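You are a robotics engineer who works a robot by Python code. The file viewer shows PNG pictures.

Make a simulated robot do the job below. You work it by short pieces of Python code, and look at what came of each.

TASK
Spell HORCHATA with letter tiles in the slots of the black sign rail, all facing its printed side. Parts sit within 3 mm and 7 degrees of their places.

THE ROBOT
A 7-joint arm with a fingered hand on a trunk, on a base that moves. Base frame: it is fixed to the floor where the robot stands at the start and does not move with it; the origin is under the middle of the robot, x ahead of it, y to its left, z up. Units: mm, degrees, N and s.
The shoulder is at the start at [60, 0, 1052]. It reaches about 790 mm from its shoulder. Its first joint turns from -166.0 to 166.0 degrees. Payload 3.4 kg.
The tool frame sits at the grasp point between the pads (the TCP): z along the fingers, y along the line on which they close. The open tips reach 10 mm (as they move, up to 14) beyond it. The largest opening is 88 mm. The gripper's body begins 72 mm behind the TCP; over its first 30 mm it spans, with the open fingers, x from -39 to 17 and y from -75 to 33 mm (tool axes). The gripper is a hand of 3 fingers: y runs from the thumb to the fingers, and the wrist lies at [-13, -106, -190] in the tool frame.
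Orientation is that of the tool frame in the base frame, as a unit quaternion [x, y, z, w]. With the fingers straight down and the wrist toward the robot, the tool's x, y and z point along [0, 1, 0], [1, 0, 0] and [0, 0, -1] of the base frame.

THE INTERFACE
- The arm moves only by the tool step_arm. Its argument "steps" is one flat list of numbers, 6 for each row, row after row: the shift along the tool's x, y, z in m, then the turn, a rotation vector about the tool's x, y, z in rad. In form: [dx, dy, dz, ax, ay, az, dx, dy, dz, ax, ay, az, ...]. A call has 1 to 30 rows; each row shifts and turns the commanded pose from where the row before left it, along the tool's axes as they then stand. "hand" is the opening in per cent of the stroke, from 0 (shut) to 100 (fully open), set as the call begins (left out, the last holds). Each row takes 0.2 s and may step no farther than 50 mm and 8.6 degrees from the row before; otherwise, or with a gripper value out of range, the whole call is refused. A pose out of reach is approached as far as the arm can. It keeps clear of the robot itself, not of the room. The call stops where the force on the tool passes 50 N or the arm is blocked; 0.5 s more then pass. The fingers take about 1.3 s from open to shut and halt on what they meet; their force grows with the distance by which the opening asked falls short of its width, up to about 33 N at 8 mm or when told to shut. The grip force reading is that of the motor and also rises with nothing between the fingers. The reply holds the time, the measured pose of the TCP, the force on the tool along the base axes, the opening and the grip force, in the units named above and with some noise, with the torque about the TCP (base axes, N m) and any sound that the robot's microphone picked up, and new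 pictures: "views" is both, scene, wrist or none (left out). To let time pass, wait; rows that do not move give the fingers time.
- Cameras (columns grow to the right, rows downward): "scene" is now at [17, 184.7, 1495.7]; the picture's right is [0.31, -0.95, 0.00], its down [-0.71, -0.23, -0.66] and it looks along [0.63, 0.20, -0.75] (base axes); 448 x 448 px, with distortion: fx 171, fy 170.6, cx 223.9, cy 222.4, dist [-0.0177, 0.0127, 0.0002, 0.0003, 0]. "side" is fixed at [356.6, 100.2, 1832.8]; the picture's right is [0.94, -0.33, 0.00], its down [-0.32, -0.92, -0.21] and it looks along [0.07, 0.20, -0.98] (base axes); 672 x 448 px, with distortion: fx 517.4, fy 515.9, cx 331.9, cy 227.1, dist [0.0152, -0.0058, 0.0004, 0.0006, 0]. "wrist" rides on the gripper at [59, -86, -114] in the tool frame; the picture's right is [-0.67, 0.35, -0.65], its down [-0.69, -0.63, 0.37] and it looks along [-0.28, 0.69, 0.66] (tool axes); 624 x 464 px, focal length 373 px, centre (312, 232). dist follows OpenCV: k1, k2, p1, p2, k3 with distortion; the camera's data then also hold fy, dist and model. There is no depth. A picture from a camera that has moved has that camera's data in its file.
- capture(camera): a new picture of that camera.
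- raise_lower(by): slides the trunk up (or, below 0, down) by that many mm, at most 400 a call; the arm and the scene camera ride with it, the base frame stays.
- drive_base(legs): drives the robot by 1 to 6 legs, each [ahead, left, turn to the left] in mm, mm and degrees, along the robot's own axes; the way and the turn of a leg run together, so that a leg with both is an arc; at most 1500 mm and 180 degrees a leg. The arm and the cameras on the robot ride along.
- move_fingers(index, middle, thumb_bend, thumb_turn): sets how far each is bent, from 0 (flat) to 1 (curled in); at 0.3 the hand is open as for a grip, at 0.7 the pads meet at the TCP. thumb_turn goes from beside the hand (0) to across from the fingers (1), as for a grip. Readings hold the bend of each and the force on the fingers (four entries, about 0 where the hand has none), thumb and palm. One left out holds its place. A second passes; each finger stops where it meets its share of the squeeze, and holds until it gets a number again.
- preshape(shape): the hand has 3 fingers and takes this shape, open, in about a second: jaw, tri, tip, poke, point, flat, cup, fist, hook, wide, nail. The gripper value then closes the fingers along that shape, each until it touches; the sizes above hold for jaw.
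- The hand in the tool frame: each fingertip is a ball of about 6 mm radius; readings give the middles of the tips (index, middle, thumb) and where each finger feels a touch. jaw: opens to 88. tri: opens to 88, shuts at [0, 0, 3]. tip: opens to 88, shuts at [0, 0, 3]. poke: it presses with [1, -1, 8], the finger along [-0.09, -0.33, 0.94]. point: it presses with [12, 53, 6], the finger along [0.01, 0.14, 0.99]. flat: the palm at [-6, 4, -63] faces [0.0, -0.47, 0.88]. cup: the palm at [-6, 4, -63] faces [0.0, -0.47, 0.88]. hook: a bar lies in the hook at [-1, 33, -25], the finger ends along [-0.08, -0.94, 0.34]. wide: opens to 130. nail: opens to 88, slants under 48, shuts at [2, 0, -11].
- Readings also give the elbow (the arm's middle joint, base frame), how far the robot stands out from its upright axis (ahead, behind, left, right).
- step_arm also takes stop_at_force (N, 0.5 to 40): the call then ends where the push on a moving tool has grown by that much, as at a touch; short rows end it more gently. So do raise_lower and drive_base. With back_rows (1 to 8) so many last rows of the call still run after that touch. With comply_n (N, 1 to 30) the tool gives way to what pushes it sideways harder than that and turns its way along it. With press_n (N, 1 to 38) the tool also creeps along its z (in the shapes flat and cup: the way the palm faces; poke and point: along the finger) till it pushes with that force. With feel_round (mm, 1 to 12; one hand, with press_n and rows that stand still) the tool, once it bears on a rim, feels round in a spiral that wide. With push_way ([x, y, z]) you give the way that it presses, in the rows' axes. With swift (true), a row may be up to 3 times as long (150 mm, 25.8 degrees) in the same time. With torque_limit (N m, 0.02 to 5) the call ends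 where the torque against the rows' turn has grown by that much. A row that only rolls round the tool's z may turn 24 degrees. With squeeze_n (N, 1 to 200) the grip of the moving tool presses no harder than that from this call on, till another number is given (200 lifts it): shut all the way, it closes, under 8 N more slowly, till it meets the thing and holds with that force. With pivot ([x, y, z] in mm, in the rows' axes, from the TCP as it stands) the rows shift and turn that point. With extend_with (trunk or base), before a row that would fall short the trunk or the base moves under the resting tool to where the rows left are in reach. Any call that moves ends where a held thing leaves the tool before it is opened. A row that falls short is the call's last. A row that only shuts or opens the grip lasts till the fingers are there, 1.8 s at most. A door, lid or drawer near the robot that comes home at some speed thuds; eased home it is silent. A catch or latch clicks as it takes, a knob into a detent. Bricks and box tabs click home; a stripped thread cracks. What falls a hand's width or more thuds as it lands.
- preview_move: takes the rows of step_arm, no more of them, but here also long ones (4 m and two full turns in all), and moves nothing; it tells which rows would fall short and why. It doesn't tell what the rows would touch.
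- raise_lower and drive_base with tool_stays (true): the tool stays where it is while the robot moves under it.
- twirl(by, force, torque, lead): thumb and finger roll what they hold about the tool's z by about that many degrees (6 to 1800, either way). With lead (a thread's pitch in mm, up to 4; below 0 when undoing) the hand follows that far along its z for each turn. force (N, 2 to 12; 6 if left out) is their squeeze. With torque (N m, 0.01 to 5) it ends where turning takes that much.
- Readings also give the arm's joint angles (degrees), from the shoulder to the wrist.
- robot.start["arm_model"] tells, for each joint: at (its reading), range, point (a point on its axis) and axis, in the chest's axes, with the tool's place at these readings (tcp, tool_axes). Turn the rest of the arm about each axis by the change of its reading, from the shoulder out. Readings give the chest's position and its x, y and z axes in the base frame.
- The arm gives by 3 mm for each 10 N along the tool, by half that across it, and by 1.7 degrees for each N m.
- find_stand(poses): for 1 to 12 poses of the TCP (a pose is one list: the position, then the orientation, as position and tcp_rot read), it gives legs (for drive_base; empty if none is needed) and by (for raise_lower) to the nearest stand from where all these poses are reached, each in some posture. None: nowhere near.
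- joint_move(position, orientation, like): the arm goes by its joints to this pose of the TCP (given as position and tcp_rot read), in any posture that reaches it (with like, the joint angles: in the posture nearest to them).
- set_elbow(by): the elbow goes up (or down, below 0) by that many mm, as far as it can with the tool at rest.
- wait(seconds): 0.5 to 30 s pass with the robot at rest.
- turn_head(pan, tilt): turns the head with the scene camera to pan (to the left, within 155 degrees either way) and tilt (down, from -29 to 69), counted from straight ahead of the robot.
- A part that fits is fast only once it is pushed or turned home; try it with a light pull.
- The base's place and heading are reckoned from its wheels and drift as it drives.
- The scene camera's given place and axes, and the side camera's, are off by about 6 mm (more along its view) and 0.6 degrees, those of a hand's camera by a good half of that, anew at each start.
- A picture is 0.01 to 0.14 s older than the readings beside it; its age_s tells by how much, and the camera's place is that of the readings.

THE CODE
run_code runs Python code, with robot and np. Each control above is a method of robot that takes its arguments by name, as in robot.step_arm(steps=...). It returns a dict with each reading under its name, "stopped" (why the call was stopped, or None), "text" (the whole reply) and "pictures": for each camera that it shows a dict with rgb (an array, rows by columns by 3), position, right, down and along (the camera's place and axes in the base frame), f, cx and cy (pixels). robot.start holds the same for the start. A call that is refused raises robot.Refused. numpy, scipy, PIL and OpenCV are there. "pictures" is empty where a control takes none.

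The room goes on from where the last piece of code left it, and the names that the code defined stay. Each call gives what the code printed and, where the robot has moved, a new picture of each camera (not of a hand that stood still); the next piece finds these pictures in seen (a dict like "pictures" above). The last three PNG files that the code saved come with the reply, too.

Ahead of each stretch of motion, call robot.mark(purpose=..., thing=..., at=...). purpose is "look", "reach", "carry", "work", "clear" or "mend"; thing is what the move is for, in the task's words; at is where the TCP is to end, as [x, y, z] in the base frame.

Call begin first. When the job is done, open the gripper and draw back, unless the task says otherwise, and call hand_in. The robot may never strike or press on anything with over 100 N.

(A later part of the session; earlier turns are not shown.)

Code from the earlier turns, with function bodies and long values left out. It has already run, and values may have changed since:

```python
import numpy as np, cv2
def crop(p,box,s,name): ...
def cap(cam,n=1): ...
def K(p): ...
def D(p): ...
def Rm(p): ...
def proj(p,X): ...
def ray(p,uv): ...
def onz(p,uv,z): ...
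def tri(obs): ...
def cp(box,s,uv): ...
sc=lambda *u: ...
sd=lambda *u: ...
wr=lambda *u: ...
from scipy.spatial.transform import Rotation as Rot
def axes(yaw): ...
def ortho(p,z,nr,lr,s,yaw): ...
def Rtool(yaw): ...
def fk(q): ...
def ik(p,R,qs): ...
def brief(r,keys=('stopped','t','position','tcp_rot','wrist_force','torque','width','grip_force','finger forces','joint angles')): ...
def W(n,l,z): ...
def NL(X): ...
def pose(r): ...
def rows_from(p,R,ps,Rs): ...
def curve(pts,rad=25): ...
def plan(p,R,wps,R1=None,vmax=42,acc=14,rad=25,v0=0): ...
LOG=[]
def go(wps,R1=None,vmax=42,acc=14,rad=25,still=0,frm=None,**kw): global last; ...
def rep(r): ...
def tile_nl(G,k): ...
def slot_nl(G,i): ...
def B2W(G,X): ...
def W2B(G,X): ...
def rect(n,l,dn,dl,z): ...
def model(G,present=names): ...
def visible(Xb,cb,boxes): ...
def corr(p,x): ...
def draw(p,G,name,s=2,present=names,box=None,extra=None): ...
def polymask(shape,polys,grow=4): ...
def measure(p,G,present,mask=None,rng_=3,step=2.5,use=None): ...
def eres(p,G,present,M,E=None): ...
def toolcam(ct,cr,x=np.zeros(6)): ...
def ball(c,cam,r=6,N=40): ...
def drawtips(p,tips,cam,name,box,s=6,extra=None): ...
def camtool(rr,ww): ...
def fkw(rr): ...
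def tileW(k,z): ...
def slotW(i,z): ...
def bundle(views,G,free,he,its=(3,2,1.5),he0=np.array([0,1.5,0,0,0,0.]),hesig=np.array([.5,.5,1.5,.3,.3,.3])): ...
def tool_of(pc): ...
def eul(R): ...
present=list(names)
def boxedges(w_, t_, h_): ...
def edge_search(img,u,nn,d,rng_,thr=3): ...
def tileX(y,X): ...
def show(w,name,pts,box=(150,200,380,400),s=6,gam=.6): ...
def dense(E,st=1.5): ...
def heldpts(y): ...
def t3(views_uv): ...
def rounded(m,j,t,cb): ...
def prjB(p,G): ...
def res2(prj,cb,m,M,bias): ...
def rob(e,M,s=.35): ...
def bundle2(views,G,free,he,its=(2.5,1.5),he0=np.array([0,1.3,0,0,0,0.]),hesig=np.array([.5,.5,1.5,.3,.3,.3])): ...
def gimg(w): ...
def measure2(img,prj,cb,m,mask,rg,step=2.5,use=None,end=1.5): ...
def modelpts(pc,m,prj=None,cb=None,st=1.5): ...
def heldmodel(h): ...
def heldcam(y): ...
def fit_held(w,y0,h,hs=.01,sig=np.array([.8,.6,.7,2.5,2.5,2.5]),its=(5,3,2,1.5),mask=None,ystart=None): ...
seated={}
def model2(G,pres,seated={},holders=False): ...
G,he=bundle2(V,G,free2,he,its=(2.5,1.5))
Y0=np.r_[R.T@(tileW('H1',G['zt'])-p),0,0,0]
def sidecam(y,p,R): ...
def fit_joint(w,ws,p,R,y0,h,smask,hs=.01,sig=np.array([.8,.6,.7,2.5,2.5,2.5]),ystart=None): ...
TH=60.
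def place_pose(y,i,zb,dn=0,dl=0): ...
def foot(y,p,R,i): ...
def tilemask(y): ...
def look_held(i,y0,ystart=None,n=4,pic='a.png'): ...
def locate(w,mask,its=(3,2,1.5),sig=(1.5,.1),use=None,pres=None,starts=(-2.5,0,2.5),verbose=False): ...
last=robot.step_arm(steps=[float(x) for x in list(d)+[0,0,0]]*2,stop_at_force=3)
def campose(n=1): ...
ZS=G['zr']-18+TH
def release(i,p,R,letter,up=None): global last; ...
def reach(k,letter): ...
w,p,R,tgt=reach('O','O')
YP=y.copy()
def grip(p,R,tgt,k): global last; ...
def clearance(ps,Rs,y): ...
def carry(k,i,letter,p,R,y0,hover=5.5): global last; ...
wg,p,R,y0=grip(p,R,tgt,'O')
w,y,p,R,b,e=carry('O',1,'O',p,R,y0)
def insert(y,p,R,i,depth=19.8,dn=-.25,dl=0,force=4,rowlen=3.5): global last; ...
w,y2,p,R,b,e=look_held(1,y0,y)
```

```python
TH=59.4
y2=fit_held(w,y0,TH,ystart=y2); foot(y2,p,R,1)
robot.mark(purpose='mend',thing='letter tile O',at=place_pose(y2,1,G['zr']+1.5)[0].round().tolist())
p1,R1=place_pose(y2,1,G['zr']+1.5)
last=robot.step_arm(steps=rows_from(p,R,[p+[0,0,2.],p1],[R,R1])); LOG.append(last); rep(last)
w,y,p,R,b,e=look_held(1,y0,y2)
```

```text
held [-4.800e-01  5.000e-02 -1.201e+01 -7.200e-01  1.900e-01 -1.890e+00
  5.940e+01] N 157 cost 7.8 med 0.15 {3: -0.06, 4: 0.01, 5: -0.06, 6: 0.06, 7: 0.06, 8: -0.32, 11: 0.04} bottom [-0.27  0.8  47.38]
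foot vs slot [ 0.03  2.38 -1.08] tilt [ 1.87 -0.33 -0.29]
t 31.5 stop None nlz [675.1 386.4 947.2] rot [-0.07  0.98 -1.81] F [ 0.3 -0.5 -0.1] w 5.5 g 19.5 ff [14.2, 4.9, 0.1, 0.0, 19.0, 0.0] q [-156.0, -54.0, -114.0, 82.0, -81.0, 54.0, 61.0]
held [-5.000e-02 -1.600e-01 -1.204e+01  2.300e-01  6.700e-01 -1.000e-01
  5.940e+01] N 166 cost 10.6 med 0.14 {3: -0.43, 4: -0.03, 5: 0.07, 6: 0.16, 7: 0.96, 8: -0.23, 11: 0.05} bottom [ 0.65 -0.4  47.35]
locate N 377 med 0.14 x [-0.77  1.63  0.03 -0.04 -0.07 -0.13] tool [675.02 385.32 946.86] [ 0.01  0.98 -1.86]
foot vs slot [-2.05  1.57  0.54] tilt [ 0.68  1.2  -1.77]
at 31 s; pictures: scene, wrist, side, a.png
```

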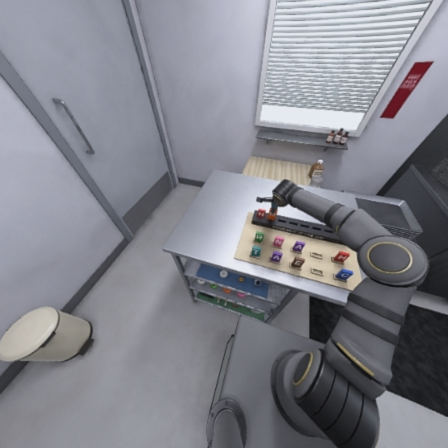

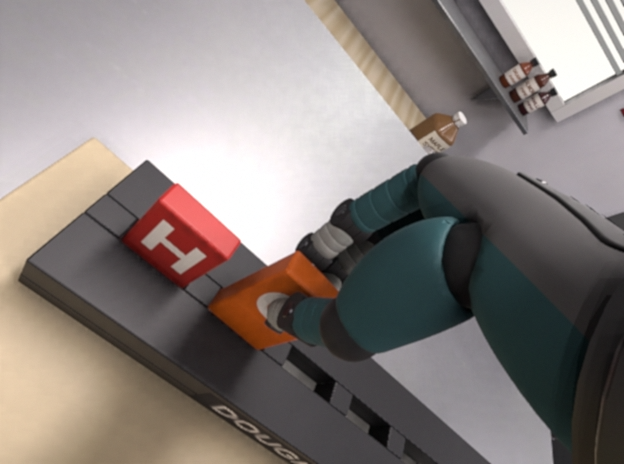

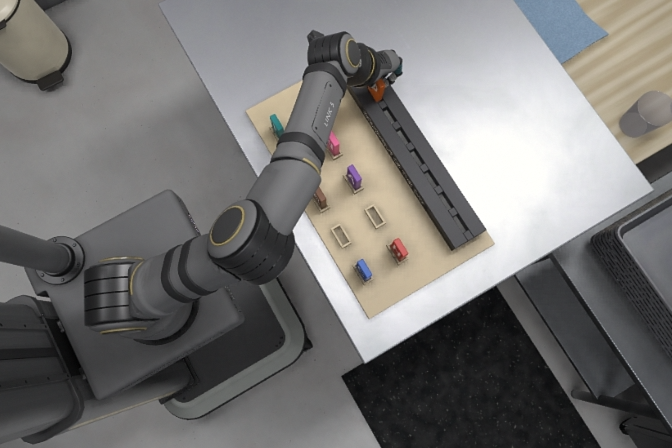

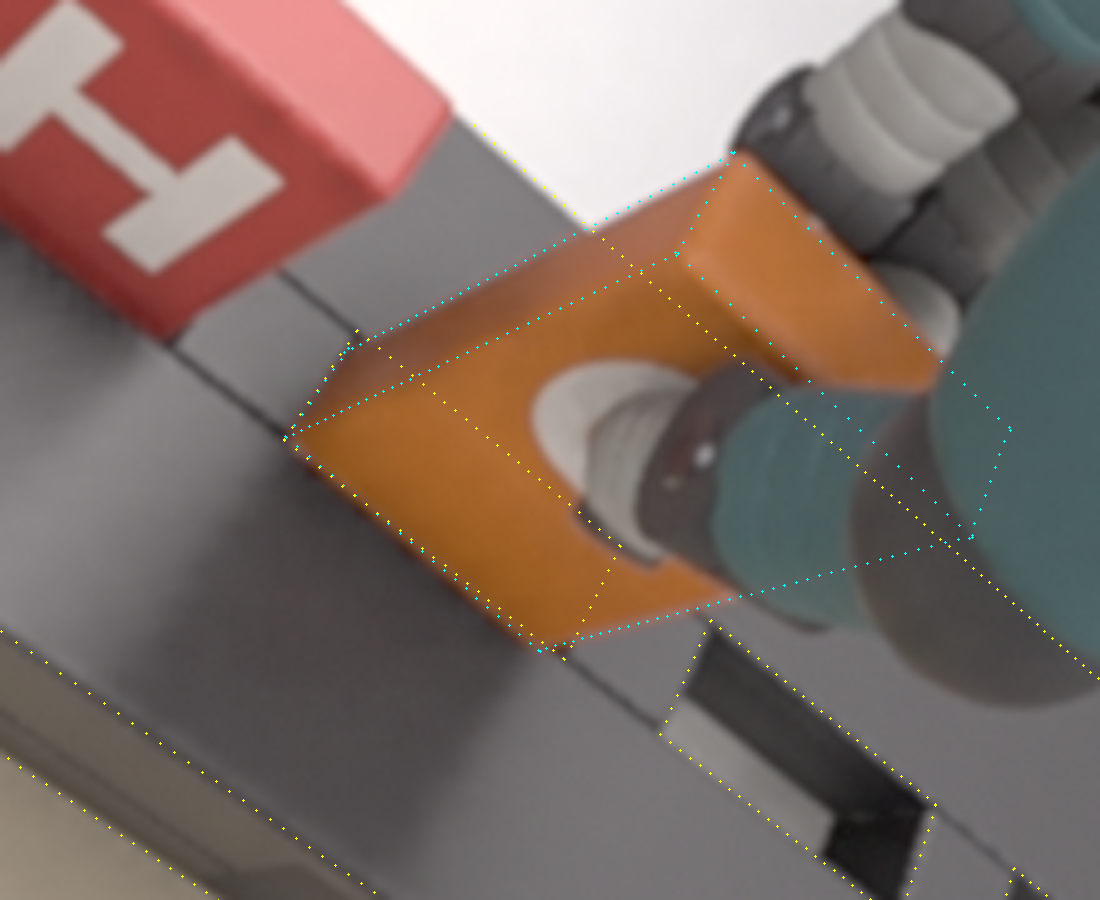

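```python
np.set_printoptions(suppress=True,linewidth=170)
print(last['fingertips'],last['touch'],last['bend'])
p1,R1=place_pose(y,1,G['zr']+2.2)
last=robot.step_arm(steps=rows_from(p,R,[(p+p1)/2+[0,0,.6],p1],[R@Rot.from_rotvec(Rot.from_matrix(R.T@R1).as_rotvec()/2).as_matrix(),R1])); LOG.append(last); rep(last)
print(last['fingertips'],last['touch'],last['bend'])
w,y,p,R,b,e=look_held(1,y0,y)
```

```text
[[6.2, 7.2, 3.2], [-8.5, 8.2, 3.0], [2.4, -11.6, 2.5]] [[6.6, 3.0, 2.9], [-8.8, 3.8, 3.6], [2.4, -7.9, 2.0]] [0.69, 0.68, 0.65, 1.0]
t 32.2 stop None nlz [677.7 386.  947.5] rot [-0.91 -0.15 -0.1 ] F [ 0.1  0.2 -0.5] w 5.5 g 19.7 ff [14.2, 4.6, 0.0, 0.0, 19.1, 0.1] q [-156.0, -53.0, -114.0, 83.0, -82.0, 52.0, 60.0]
[[6.2, 7.2, 3.2], [-8.5, 8.2, 3.0], [2.4, -11.6, 2.5]] [[6.3, 4.5, 2.7], [-9.1, 4.4, 3.3], [2.1, -7.8, 1.6]] [0.69, 0.68, 0.65, 1.0]
held [  0.03  -0.13 -11.91   0.23   0.51   0.22  59.4 ] N 165 cost 9.6 med 0.18 {3: -0.46, 4: -0.01, 5: 0.04, 6: 0.29, 7: -0.18, 8: -0.26, 11: 0.05} bottom [ 0.55 -0.36 47.49]
locate N 357 med 0.16 x [-0.47  1.28 -1.56  0.09  0.07 -0.05] tool [677.09 384.48 947.84] [-0.97 -0.05 -0.23]
foot vs slot [ 0.9  -0.2   1.38] tilt [-0.46  0.18 -0.45]
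at 32 s; pictures: scene, wrist, side, a.png
```

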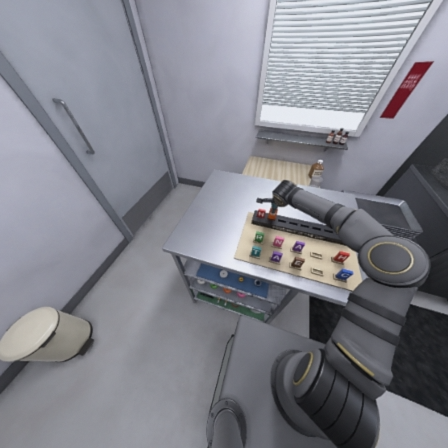

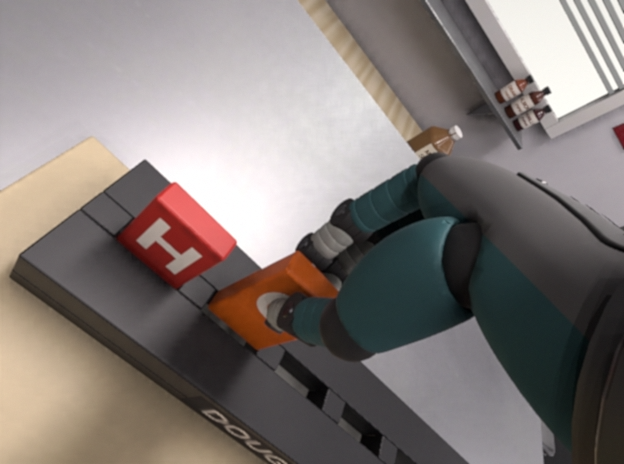

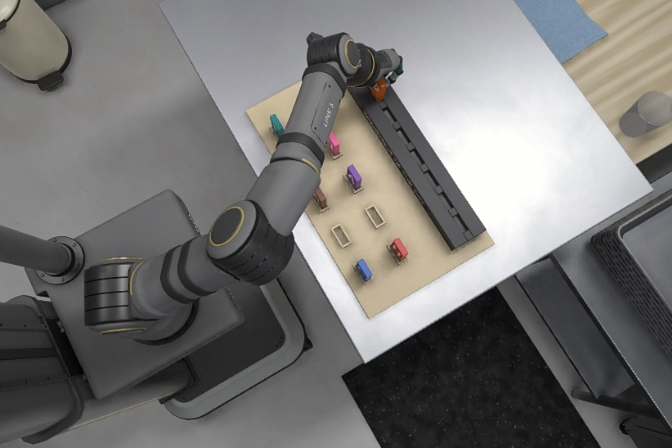

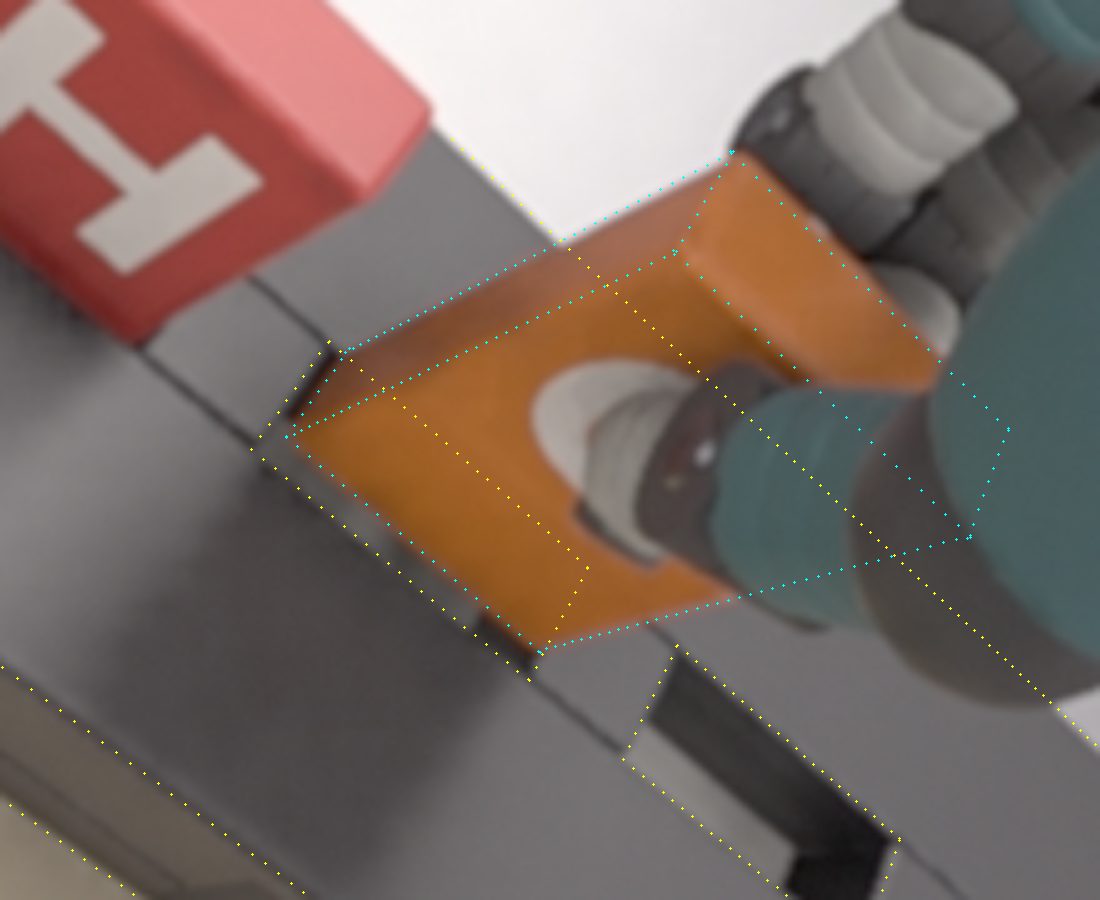

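```python
def sink(y,p,R,i,dn,dl,depth=19.8,force=4,rowlen=3.5):
    global last
    b=W2B(G,p+R@tileX(y,np.array([0,0,y[6]])))[2]-G['zr']; pa=p+W(dn,dl,-min(.4,max(b-1,0))); pm=pa+[0,0,-(b+1)]; pb=np.r_[pa[:2],p[2]-b-depth]
    n=int(np.ceil((pm[2]-pb[2])/rowlen)); m=max(1,int(np.ceil((b+1)/2.2)))
    ps=([pa] if np.hypot(dn,dl)>.15 else [])+[pa+(pm-pa)*(k+1)/m for k in range(m)]+[pm+(pb-pm)*(k+1)/n for k in range(n)]
    last=robot.step_arm(steps=rows_from(p,R,ps,[R]*len(ps)),stop_at_force=force); LOG.append(last); rep(last); print(last['fingertips'])
    w=cap('wrist',3); pc,p,R=locate(w,tilemask(y)); b,e=foot(y,p,R,i)
    show(w,'a.png',[(modelpts(None,heldmodel(y[6]),*heldcam(y)),(0,255,255)),(modelpts(pc,model2(G,present,seated)),(255,255,0))],box=(150,220,370,400),s=4)
    return p,R,b
robot.mark(purpose='carry',thing='letter tile O',at=place_pose(y,1,G['zr']-18)[0].round().tolist())
p,R,b=sink(y,p,R,1,-.75,0)
```

```text
t 34.3 stop None nlz [676.2 386.2 928.5] rot [-0.91 -0.15 -0.1 ] F [-0.2 -0.4  2.2] w 5.7 g 20.0 ff [14.2, 5.5, 0.0, 0.0, 19.9, 0.1] q [-157.0, -55.0, -116.0, 84.0, -85.0, 51.0, 63.0]
[[6.2, 7.2, 3.2], [-8.5, 8.2, 3.0], [2.4, -11.6, 2.5]]
locate N 349 med 0.13 x [-0.21  1.52 -1.09 -0.1  -0.12  0.04] tool [675.76 385.14 928.45] [-1.08 -0.18 -0.07]
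foot vs slot [ -0.32   0.37 -18.02] tilt [-0.58  0.04 -0.29]
at 34 s; pictures: scene, wrist, side, a.png
```

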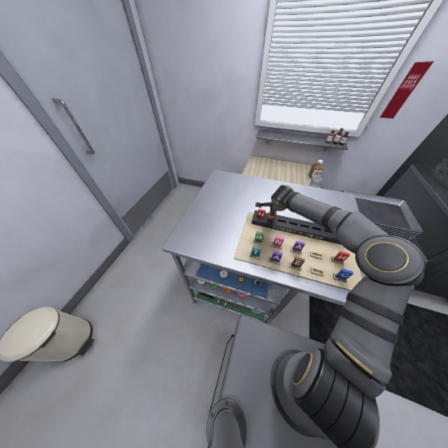

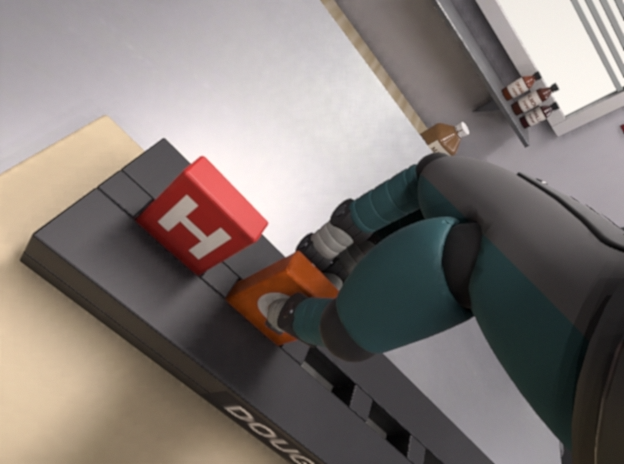

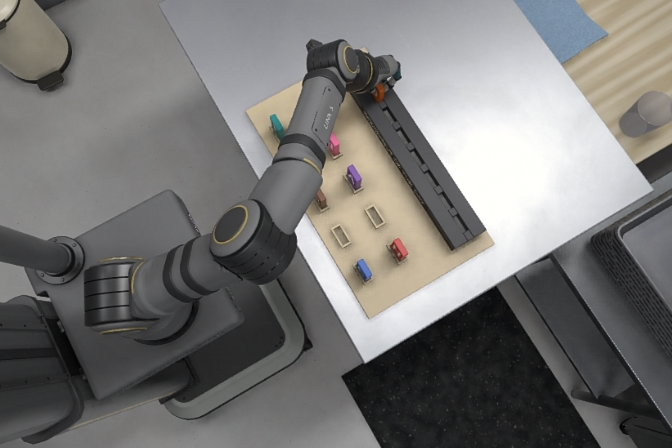

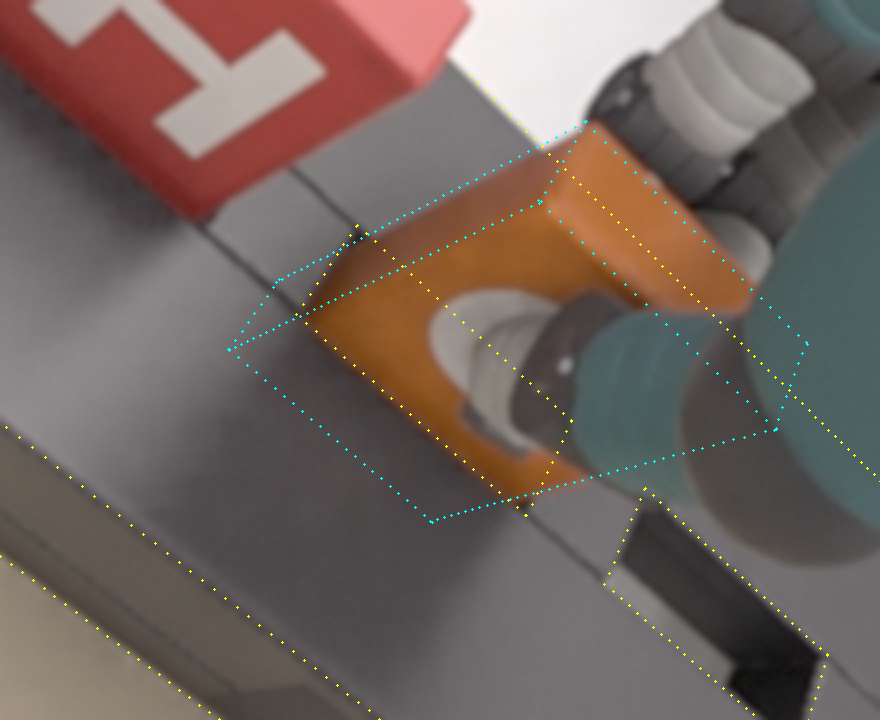

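```python
ZS=G['zr']-18+TH
release(1,p,R,'O')
w,p,R,tgt=reach('R','R')
```

```text
t 37.2 stop None nlz [678.  385.5 964.4] rot [-0.91 -0.15 -0.1 ] F [ 0.  -0.8 -0.7] w 38.4 g 0.1 ff [0.1, 0.1, 0.1, 0.1, 0.0, 0.1] q [-156.0, -53.0, -113.0, 81.0, -81.0, 54.0, 58.0]
t 39.1 stop None nlz [549.4 420.8 916.8] rot [-0.09 -0.07 -0.1 ] F [ 0.9 -0.5  0.4] w 38.4 g 0.0 ff [0.0, 0.0, 0.0, 0.0, 0.0, 0.0] q [-149.0, -38.0, -110.0, 115.0, -88.0, 48.0, 88.0]
locate N 285 med 0.17 x [-0.33  0.88 -0.1  -0.06  0.03  0.07] tool [550.17 420.73 916.93] [-0.1   0.06 -0.01]
to go [ 1.3  -0.59 -0.11]
at 39 s; pictures: scene, wrist, side
```

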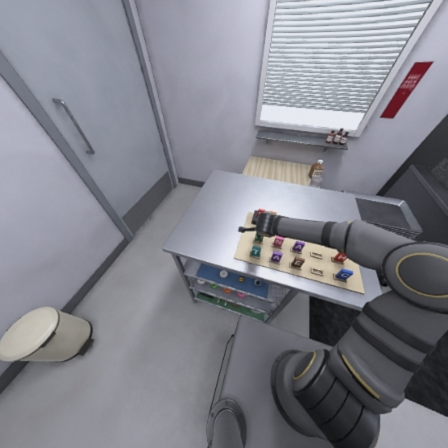

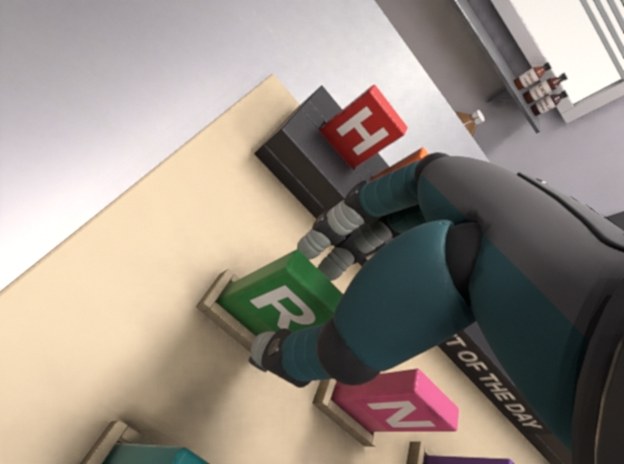

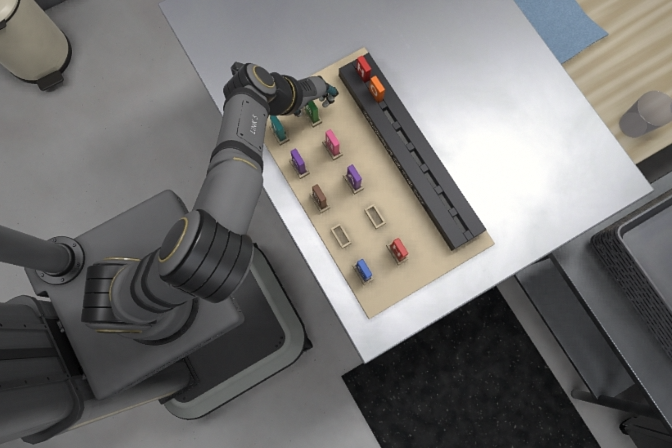

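```python
YP=np.array([-.1,.45,-12.0,.3,-1.8,-2.3,TH]); Y0=np.array([-.8,.1,-12.,0,0,0])
def carry(k,i,letter,p,R,y0,hover=4.5):
    global last
    present.remove(k); yp=YP.copy(); yp[0]+=y0[0]-Y0[0]; yp[2]+=y0[2]-Y0[2]
    p1,R1=place_pose(yp,i,G['zr']+hover); fz=p[2]-(G['zt']-TH)
    left=NL(p-p1)[1]>25
    for zf in (932,938,944,950,956,962):
        zc=zf+fz
        if left: wps=[np.r_[p[:2],zc],np.r_[(p1+W(-55,6,0))[:2],zc],np.r_[p1[:2],zc],p1]; rad=[40,60,27]
        else: wps=[np.r_[p[:2],zc],np.r_[p1[:2],zc],p1]; rad=[40,32]
        ps,Rs=plan(p,R,wps,R1,46,13,rad)
        f=np.clip((np.arange(len(ps))+1-2)/(len(ps)-3),0,1); rv=Rot.from_matrix(R.T@R1).as_rotvec(); Rs=[R@Rot.from_rotvec(rv*t).as_matrix() for t in f]
        c=clearance([p]+list(ps),[R]+Rs,yp)
        if c[0]>=14: break
    print('foot height',zf,'clear',np.round(c,1),'rows',len(ps)); assert c[0]>11
    robot.mark(purpose='carry',thing='letter tile '+letter,at=place_pose(yp,i,G['zr']-18)[0].round().tolist())
    last=robot.step_arm(steps=rows_from(p,R,ps,Rs)); LOG.append(last); rep(last); print(last['fingertips'])
    return look_held(i,y0,yp)
wg,p,R,y0=grip(p,R,tgt,'R')
assert 2<last['width']<10
w,y,p,R,b,e=carry('R',2,'R',p,R,y0)
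```

```text
t 40.8 stop None nlz [551.2 420.3 917.8] rot [-0.09 -0.07 -0.1 ] F [ 0.1 -0.5 -0.6] w 7.7 g 19.9 ff [3.5, 1.5, 0.0, 0.1, 4.9, 0.0] q [-149.0, -38.0, -110.0, 115.0, -88.0, 48.0, 88.0]
locate N 346 med 0.11 x [ 0.28  0.48  0.26  0.15 -0.03 -0.  ] tool [551.21 418.53 917.71] [-0.27  0.14 -0.18]
y0 [  0.26  -0.07 -11.11   0.     0.     0.  ] [[5.0, 9.1, 2.8], [-8.8, 9.8, 3.1], [-0.2, -11.5, 3.5]]
foot height 932 clear [15.3  4.5] rows 9
t 43.2 stop None nlz [673.7 335.2 949.5] rot [ 2.08 -0.37 -1.97] F [-1.5 -0.2 -0.7] w 4.6 g 20.1 ff [13.6, 7.2, 0.0, 0.1, 20.8, 0.1] q [-146.0, -52.0, -112.0, 88.0, -80.0, 48.0, 58.0]
[[7.9, 7.7, 4.5], [-8.8, 9.8, 3.1], [-0.9, -8.3, 3.2]]
held [  0.95   1.15 -11.9    1.41  -0.99  -5.85  59.4 ] N 140 cost 12.7 med 0.14 {3: -0.01, 4: 0.03, 5: -0.23, 6: -0.9, 7: -0.49, 8: 0.23, 9: 0.38, 11: -0.04} bottom [-0.15 -0.25 47.47]
locate N 389 med 0.11 x [ 0.76  1.89 -1.48 -0.12 -0.12  0.07] tool [674.48 334.27 951.14] [ 1.99 -0.5  -1.91]
foot vs slot [-1.2   1.22  4.72] tilt [0.99 0.82 3.96]
at 43 s; pictures: scene, wrist, side, a.png
```

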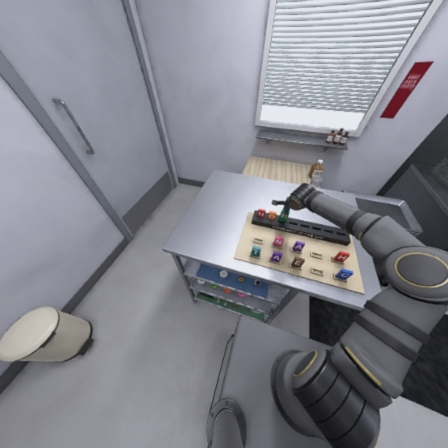

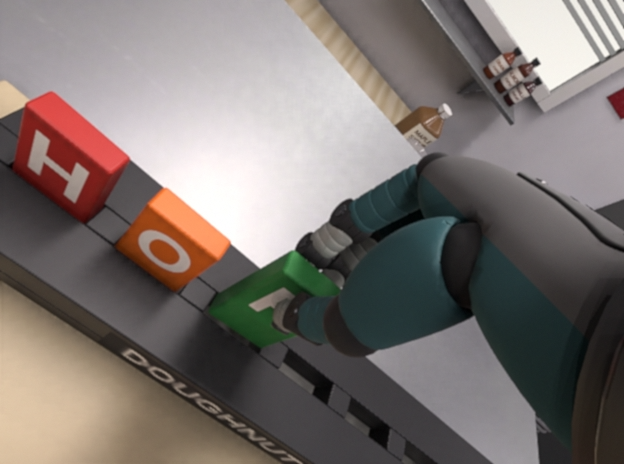

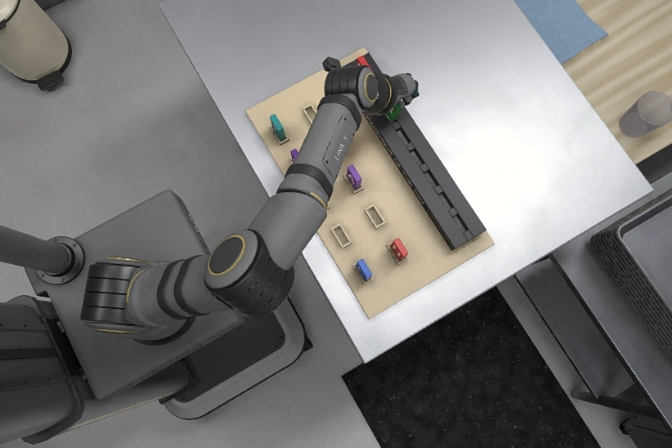

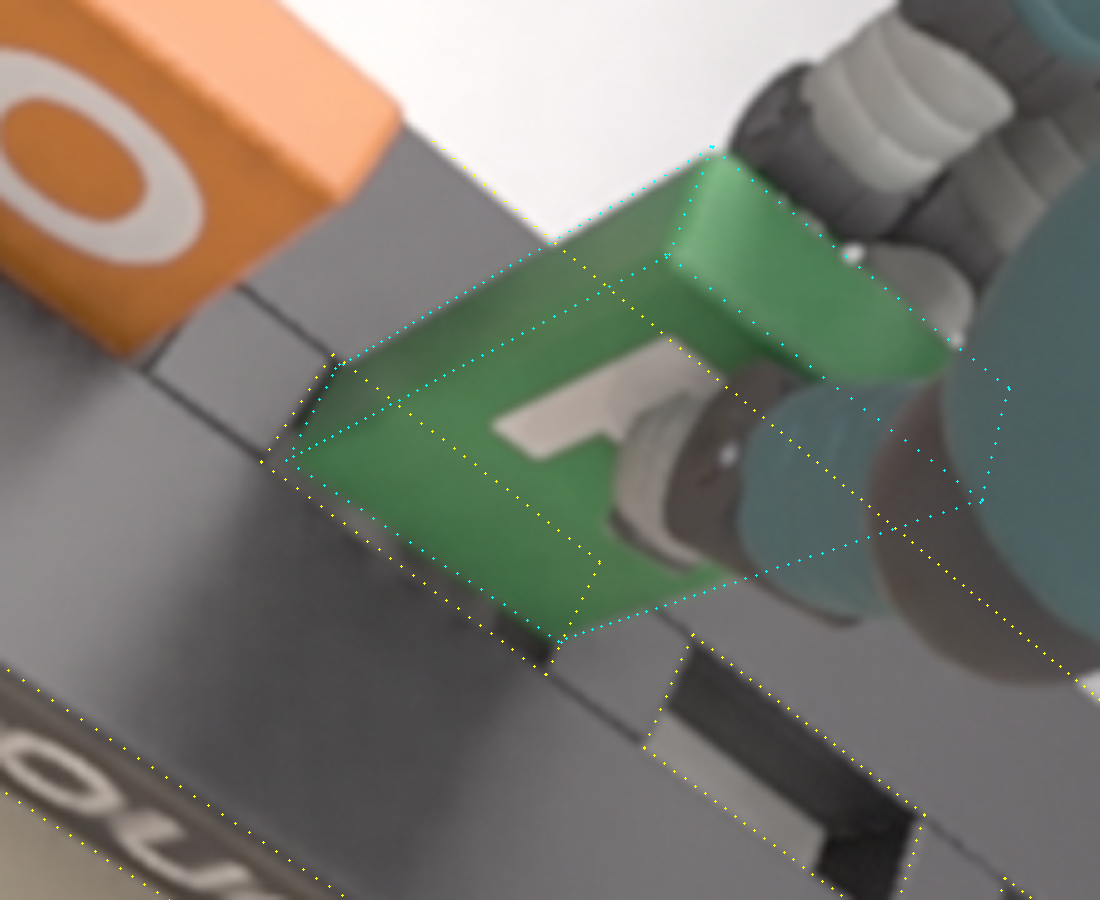

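```python
def square(y,p,R,i,y0,zb=2.2,dn=0,dl=0):
    global last
    p1,R1=place_pose(y,i,G['zr']+zb,dn,dl)
    last=robot.step_arm(steps=rows_from(p,R,[(p+p1)/2,p1],[R@Rot.from_rotvec(Rot.from_matrix(R.T@R1).as_rotvec()/2).as_matrix(),R1])); LOG.append(last); rep(last)
    print(last['fingertips'])
    return look_held(i,y0,y)
y0=np.r_[0.2,.4,-11.8,.3,-1.5,-4]
y=fit_held(w,y0,TH,ystart=y); foot(y,p,R,2)
w,y,p,R,b,e=square(y,p,R,2,y0)
```

```text
held [  0.99   1.11 -12.04   1.44  -0.98  -6.03  59.4 ] N 141 cost 8.3 med 0.15 {3: 0.03, 4: 0.03, 5: -0.19, 6: -0.8, 7: -0.5, 8: 0.18, 9: 0.3, 11: -0.03} bottom [-0.11 -0.33 47.33]
foot vs slot [-1.28  1.27  4.86] tilt [1.   0.84 4.14]
t 44.2 stop None nlz [675.7 334.8 947. ] rot [ 1.02 -1.24 -6.11] F [-0.2  0.6 -0.5] w 4.6 g 19.9 ff [13.6, 7.1, 0.0, 0.0, 20.7, 0.1] q [-148.0, -50.0, -114.0, 89.0, -83.0, 49.0, 65.0]
[[7.9, 7.7, 4.5], [-8.8, 9.8, 3.1], [-1.1, -10.2, 3.4]]
held [  1.01   1.11 -12.05   1.46  -1.03  -6.14  59.4 ] N 149 cost 8.0 med 0.15 {3: 0.11, 4: 0.04, 5: -0.19, 6: -0.78, 7: -0.62, 8: 0.08, 9: 0.25, 11: -0.02} bottom [-0.13 -0.35 47.32]
locate N 417 med 0.13 x [-0.48  0.58 -1.5  -0.05 -0.16 -0.03] tool [675.2  334.71 948.6 ] [ 0.89 -1.39 -6.09]
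foot vs slot [0.14 0.74 2.31] tilt [-0.14  0.09  0.05]
at 44 s; pictures: scene, wrist, side, a.png
```

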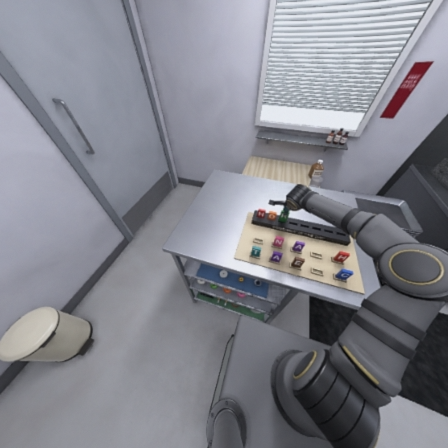

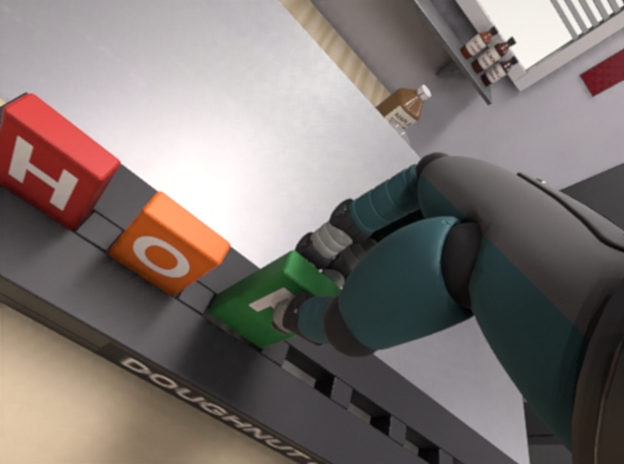

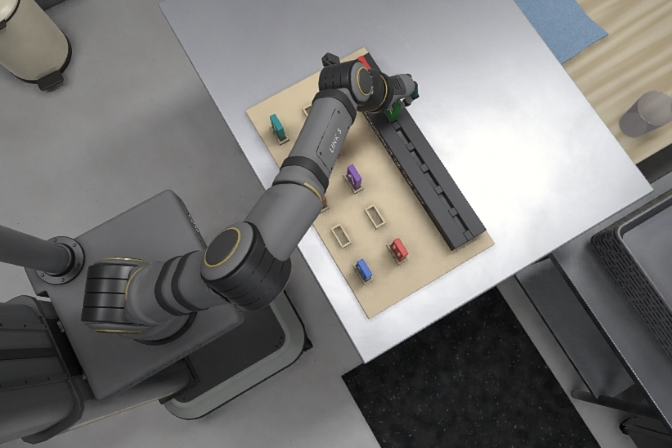

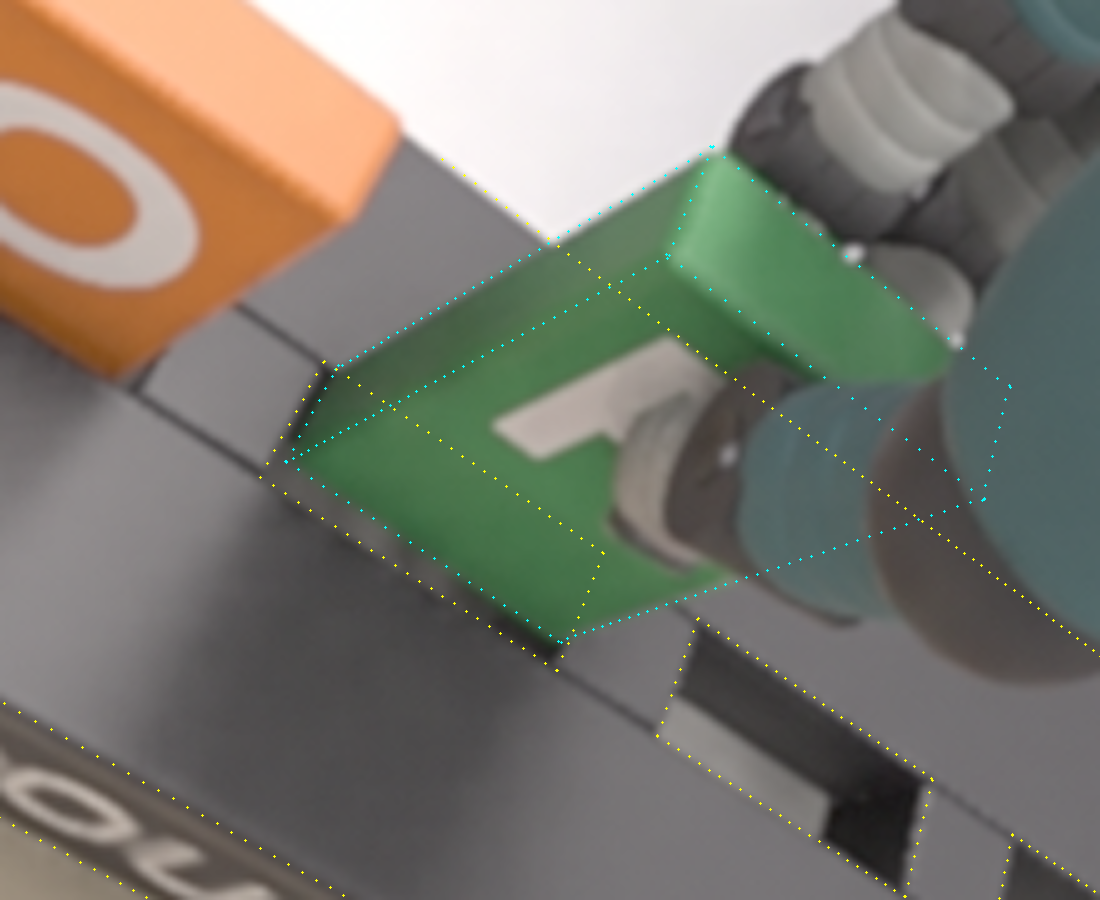

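```python
p,R,b=sink(y,p,R,2,-.1,-1.1)
```

```text
t 45.6 stop stopped in row 5: the force on the tool changed by as much as was asked; the commanded pose now lies on the row's line, as far along as the tool got nlz [675.7 334.2 946.9] rot [ 1.   -1.4  -5.95] F [ 0.1 -0.1  1.3] w 4.0 g 20.5 ff [15.3, 5.0, 0.0, 0.0, 20.2, 0.1] q [-148.0, -50.0, -114.0, 89.0, -83.0, 49.0, 65.0]
[[4.1, 9.2, 3.9], [-10.0, 8.6, 2.2], [-0.2, -9.5, 3.2]]
locate N 405 med 0.2 x [ 0.26  1.78 -0.65  0.17  0.    0.05] tool [675.33 333.65 947.58] [ 0.91 -1.22 -6.07]
foot vs slot [ 0.14 -0.29  1.28] tilt [-0.1   0.25  0.07]
at 46 s; pictures: scene, wrist, side, a.png
```

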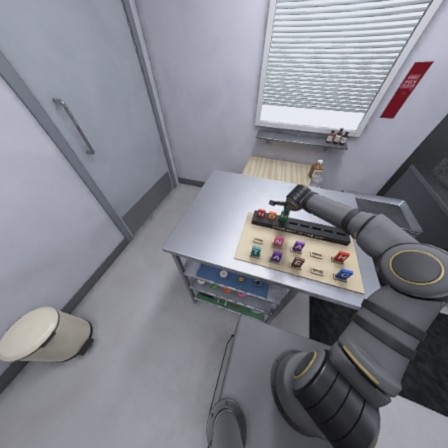

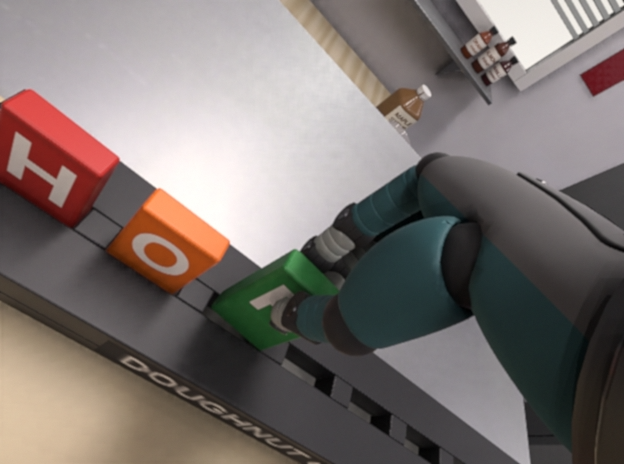

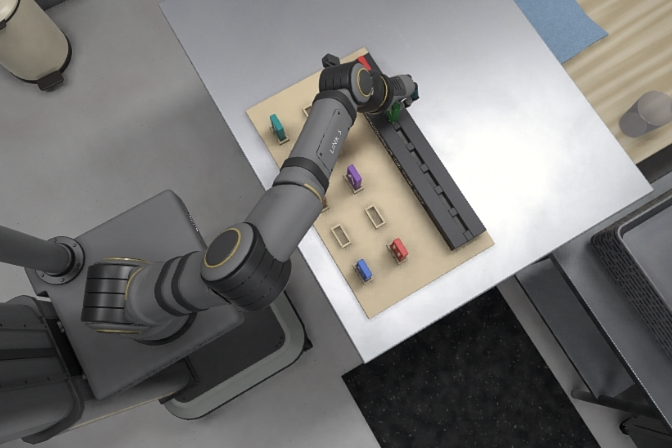

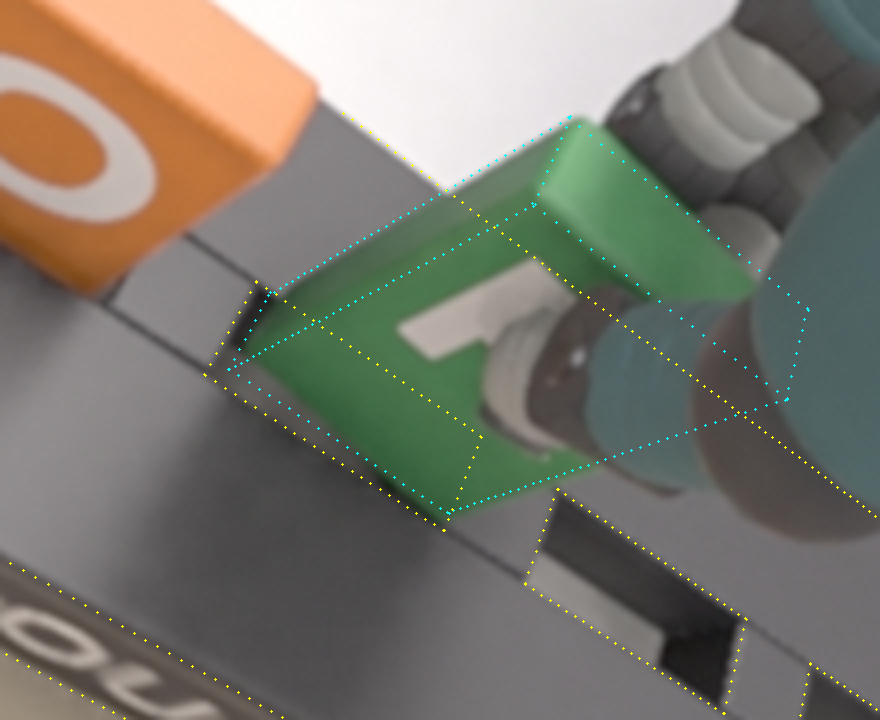

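```python
y0=np.r_[0,.8,-12,0,-1.5,0]
w,y2,p,R,b,e=look_held(2,y0,np.r_[0,1,-12,0,-2,0,TH])
show(w,'b.png',[],box=(195,280,295,365),s=12)
print(last['text'])
```

```text
held [  0.65   1.05 -11.89   0.57  -1.48   0.13  59.4 ] N 145 cost 6.0 med 0.16 {3: 0.12, 4: 0.04, 5: -0.14, 6: -0.8, 7: -0.41, 8: 0.14, 11: -0.04} bottom [-0.88  0.45 47.48]
locate N 400 med 0.25 x [ 0.25  1.87 -0.46  0.17 -0.01  0.05] tool [675.4  333.51 947.44] [ 0.9  -1.23 -6.08]
foot vs slot [ 0.94 -1.27  0.99] tilt [-0.55 -0.58 -6.22]
t: 45.6
position: [597.1, 460.1, 946.9]
tcp_rot: [0.673, 0.739, 0.015, 0.001]
wrist_force: [0.1, -0.1, 1.3]
torque: [0.0, 0.02, -0.02]
width: 4.0
grip_force: 20.5
shape: jaw
bend: [0.66, 0.68, 0.68, 1.0]
finger forces: [15.3, 5.0, 0.0, 0.0, 20.2, 0.1]
fingertips: [[4.1, 9.2, 3.9], [-10.0, 8.6, 2.2], [-0.2, -9.5, 3.2]]
touch: [[3.4, 6.1, 4.9], [-9.9, 6.1, 1.9], [-0.3, -6.0, 2.9]]
joint angles: [-147.8, -50.3, -114.3, 88.8, -82.9, 49.0, 65.0]
elbow: [279.7, 209.8, 1208.3]
joints allow a turn about the tool's z of: [50.0, -100.0]
trunk travel left (down, up): [-525.0, 65.0]
robot x, y, heading: [14.7, 245.9, 11.0]
stands out: [654.0, 263.0, 258.0, 281.0]
chest position: [16.6, 247.1, 1050.7]
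chest axes: [[0.9819, 0.1892, 0.0001], [-0.1892, 0.9819, -0.0004], [-0.0002, 0.0004, 1.0]]
head pan, tilt: [17.9, 48.4]
stopped in row 5: the force on the tool changed by as much as was asked; the commanded pose now lies on the row's line, as far along as the tool got
at 46 s; pictures: a.png, b.png
```

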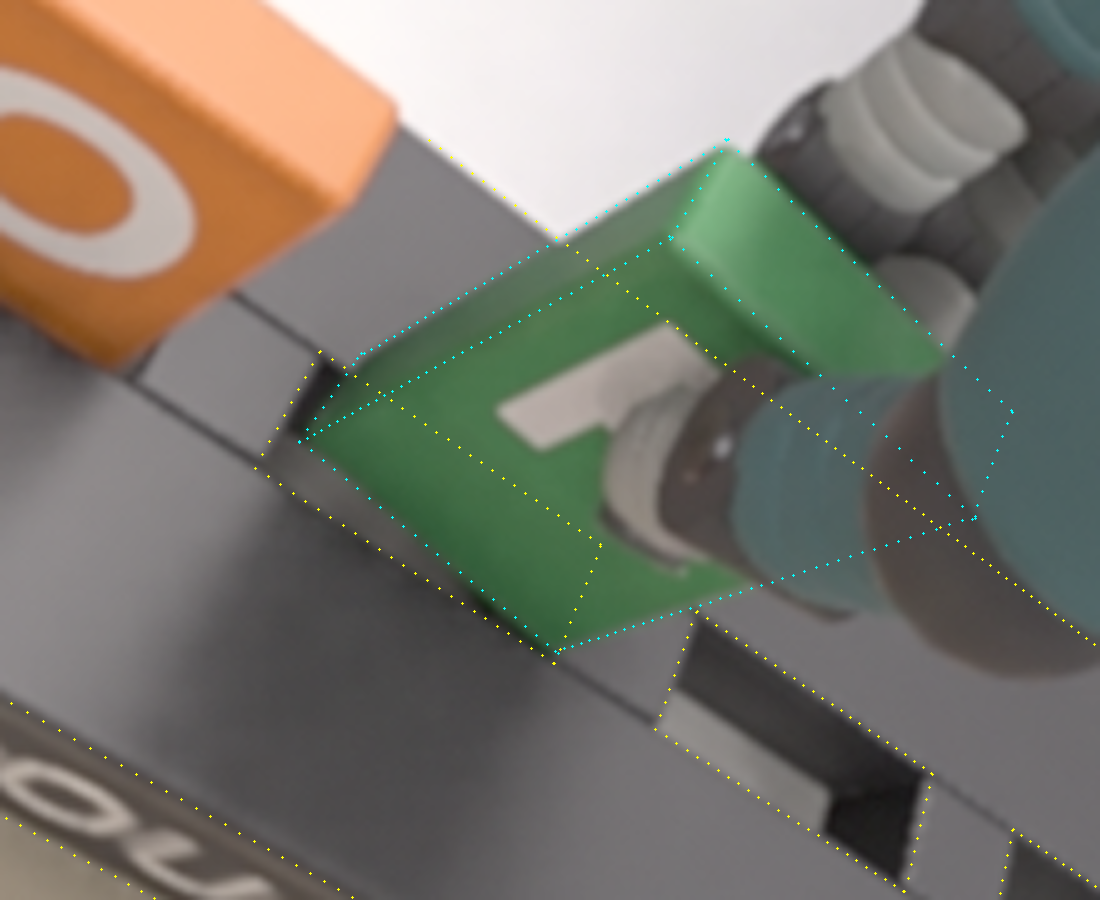

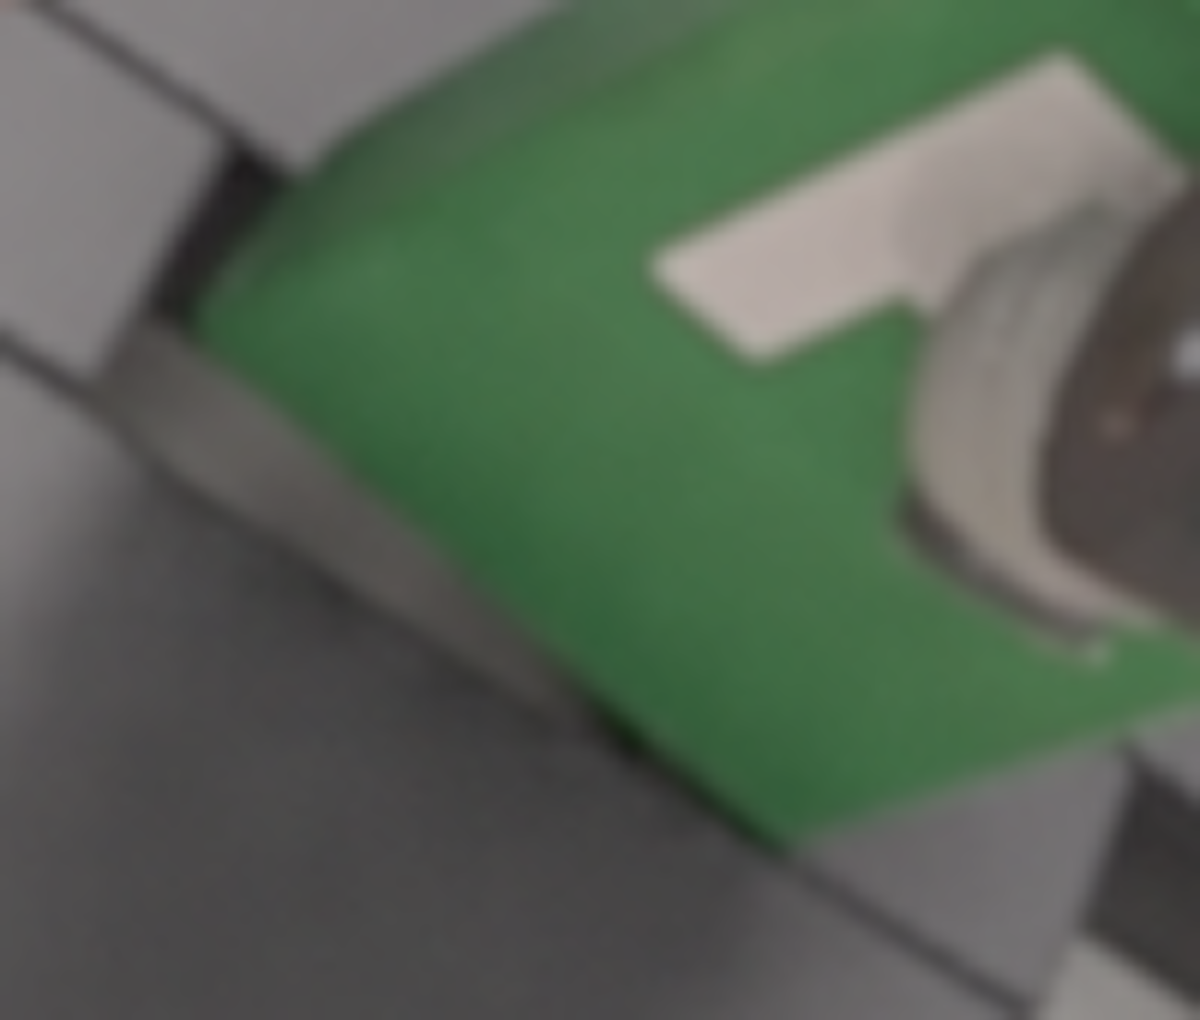

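```python
SIGY=np.array([1.2,1.2,.12,2.5,2.5,4.])
def look_held(i,y0,ystart=None,n=5,pic='a.png'):
    w=cap('wrist',n); y=fit_held(w,y0,TH,ystart=ystart,sig=SIGY); pc,p,R=locate(w,tilemask(y),use=lambda t:t!='railb'); b,e=foot(y,p,R,i)
    show(w,pic,[(modelpts(None,heldmodel(y[6]),*heldcam(y)),(0,255,255)),(modelpts(pc,model2(G,present,seated)),(255,255,0))],box=(150,220,370,400),s=5)
    return w,y,p,R,b,e
y0=np.r_[0,1,-11.05,0,-1.5,0]
w,y,p,R,b,e=look_held(2,y0,y2)
robot.mark(purpose='mend',thing='letter tile R',at=place_pose(y,2,G['zr']+2.2)[0].round().tolist())
p1,R1=place_pose(y,2,G['zr']+2.4); Rh=R@Rot.from_rotvec(Rot.from_matrix(R.T@R1).as_rotvec()/2).as_matrix()
last=robot.step_arm(steps=rows_from(p,R,[p+[0,0,2.6],np.r_[(p+p1)[:2]/2,p[2]+2.8],p1],[R,Rh,R1])); LOG.append(last); rep(last); print(last['fingertips'])
w,y,p,R,b,e=look_held(2,y0,y)
```

```text
held [  0.42   1.67 -11.07   0.79  -1.5    0.23  59.4 ] N 146 cost 6.8 med 0.13 {3: 0.13, 4: 0.02, 5: 0.06, 6: -0.92, 7: -0.15, 8: 0.27, 11: -0.07} bottom [-1.14  0.85 48.31]
locate N 350 med 0.25 x [-0.23  1.81  0.43  0.23 -0.16  0.04] tool [675.9  333.22 946.77] [ 0.79 -1.29 -6.18]
foot vs slot [ 1.87 -1.94 -0.5 ] tilt [-0.66 -0.41 -6.42]
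t 46.5 stop None nlz [674.9 334.4 950.6] rot [ 1.87 -0.84  0.31] F [ 0.3  0.6 -0.2] w 3.7 g 20.3 ff [14.8, 5.2, 0.1, 0.0, 19.9, 0.0] q [-145.0, -52.0, -111.0, 89.0, -80.0, 46.0, 56.0]
[[4.1, 9.2, 3.9], [-10.0, 8.6, 2.2], [-0.2, -9.5, 3.2]]
held [  0.96   1.73 -11.05   1.32  -3.08   0.79  59.4 ] N 169 cost 13.4 med 0.2 {3: 0.03, 4: 0.02, 5: -0.02, 6: -1.62, 7: -0.43, 8: -0.05, 9: 0.62, 11: -0.04} bottom [-2.23  0.35 48.25]
locate N 297 med 0.13 x [ 0.49  0.93 -2.81  0.03  0.01 -0.13] tool [673.48 334.26 951.53] [ 1.95 -0.83  0.16]
foot vs slot [-1.34 -0.87  4.26] tilt [-1.13  0.49 -0.63]
at 46 s; pictures: scene, wrist, side, a.png
```

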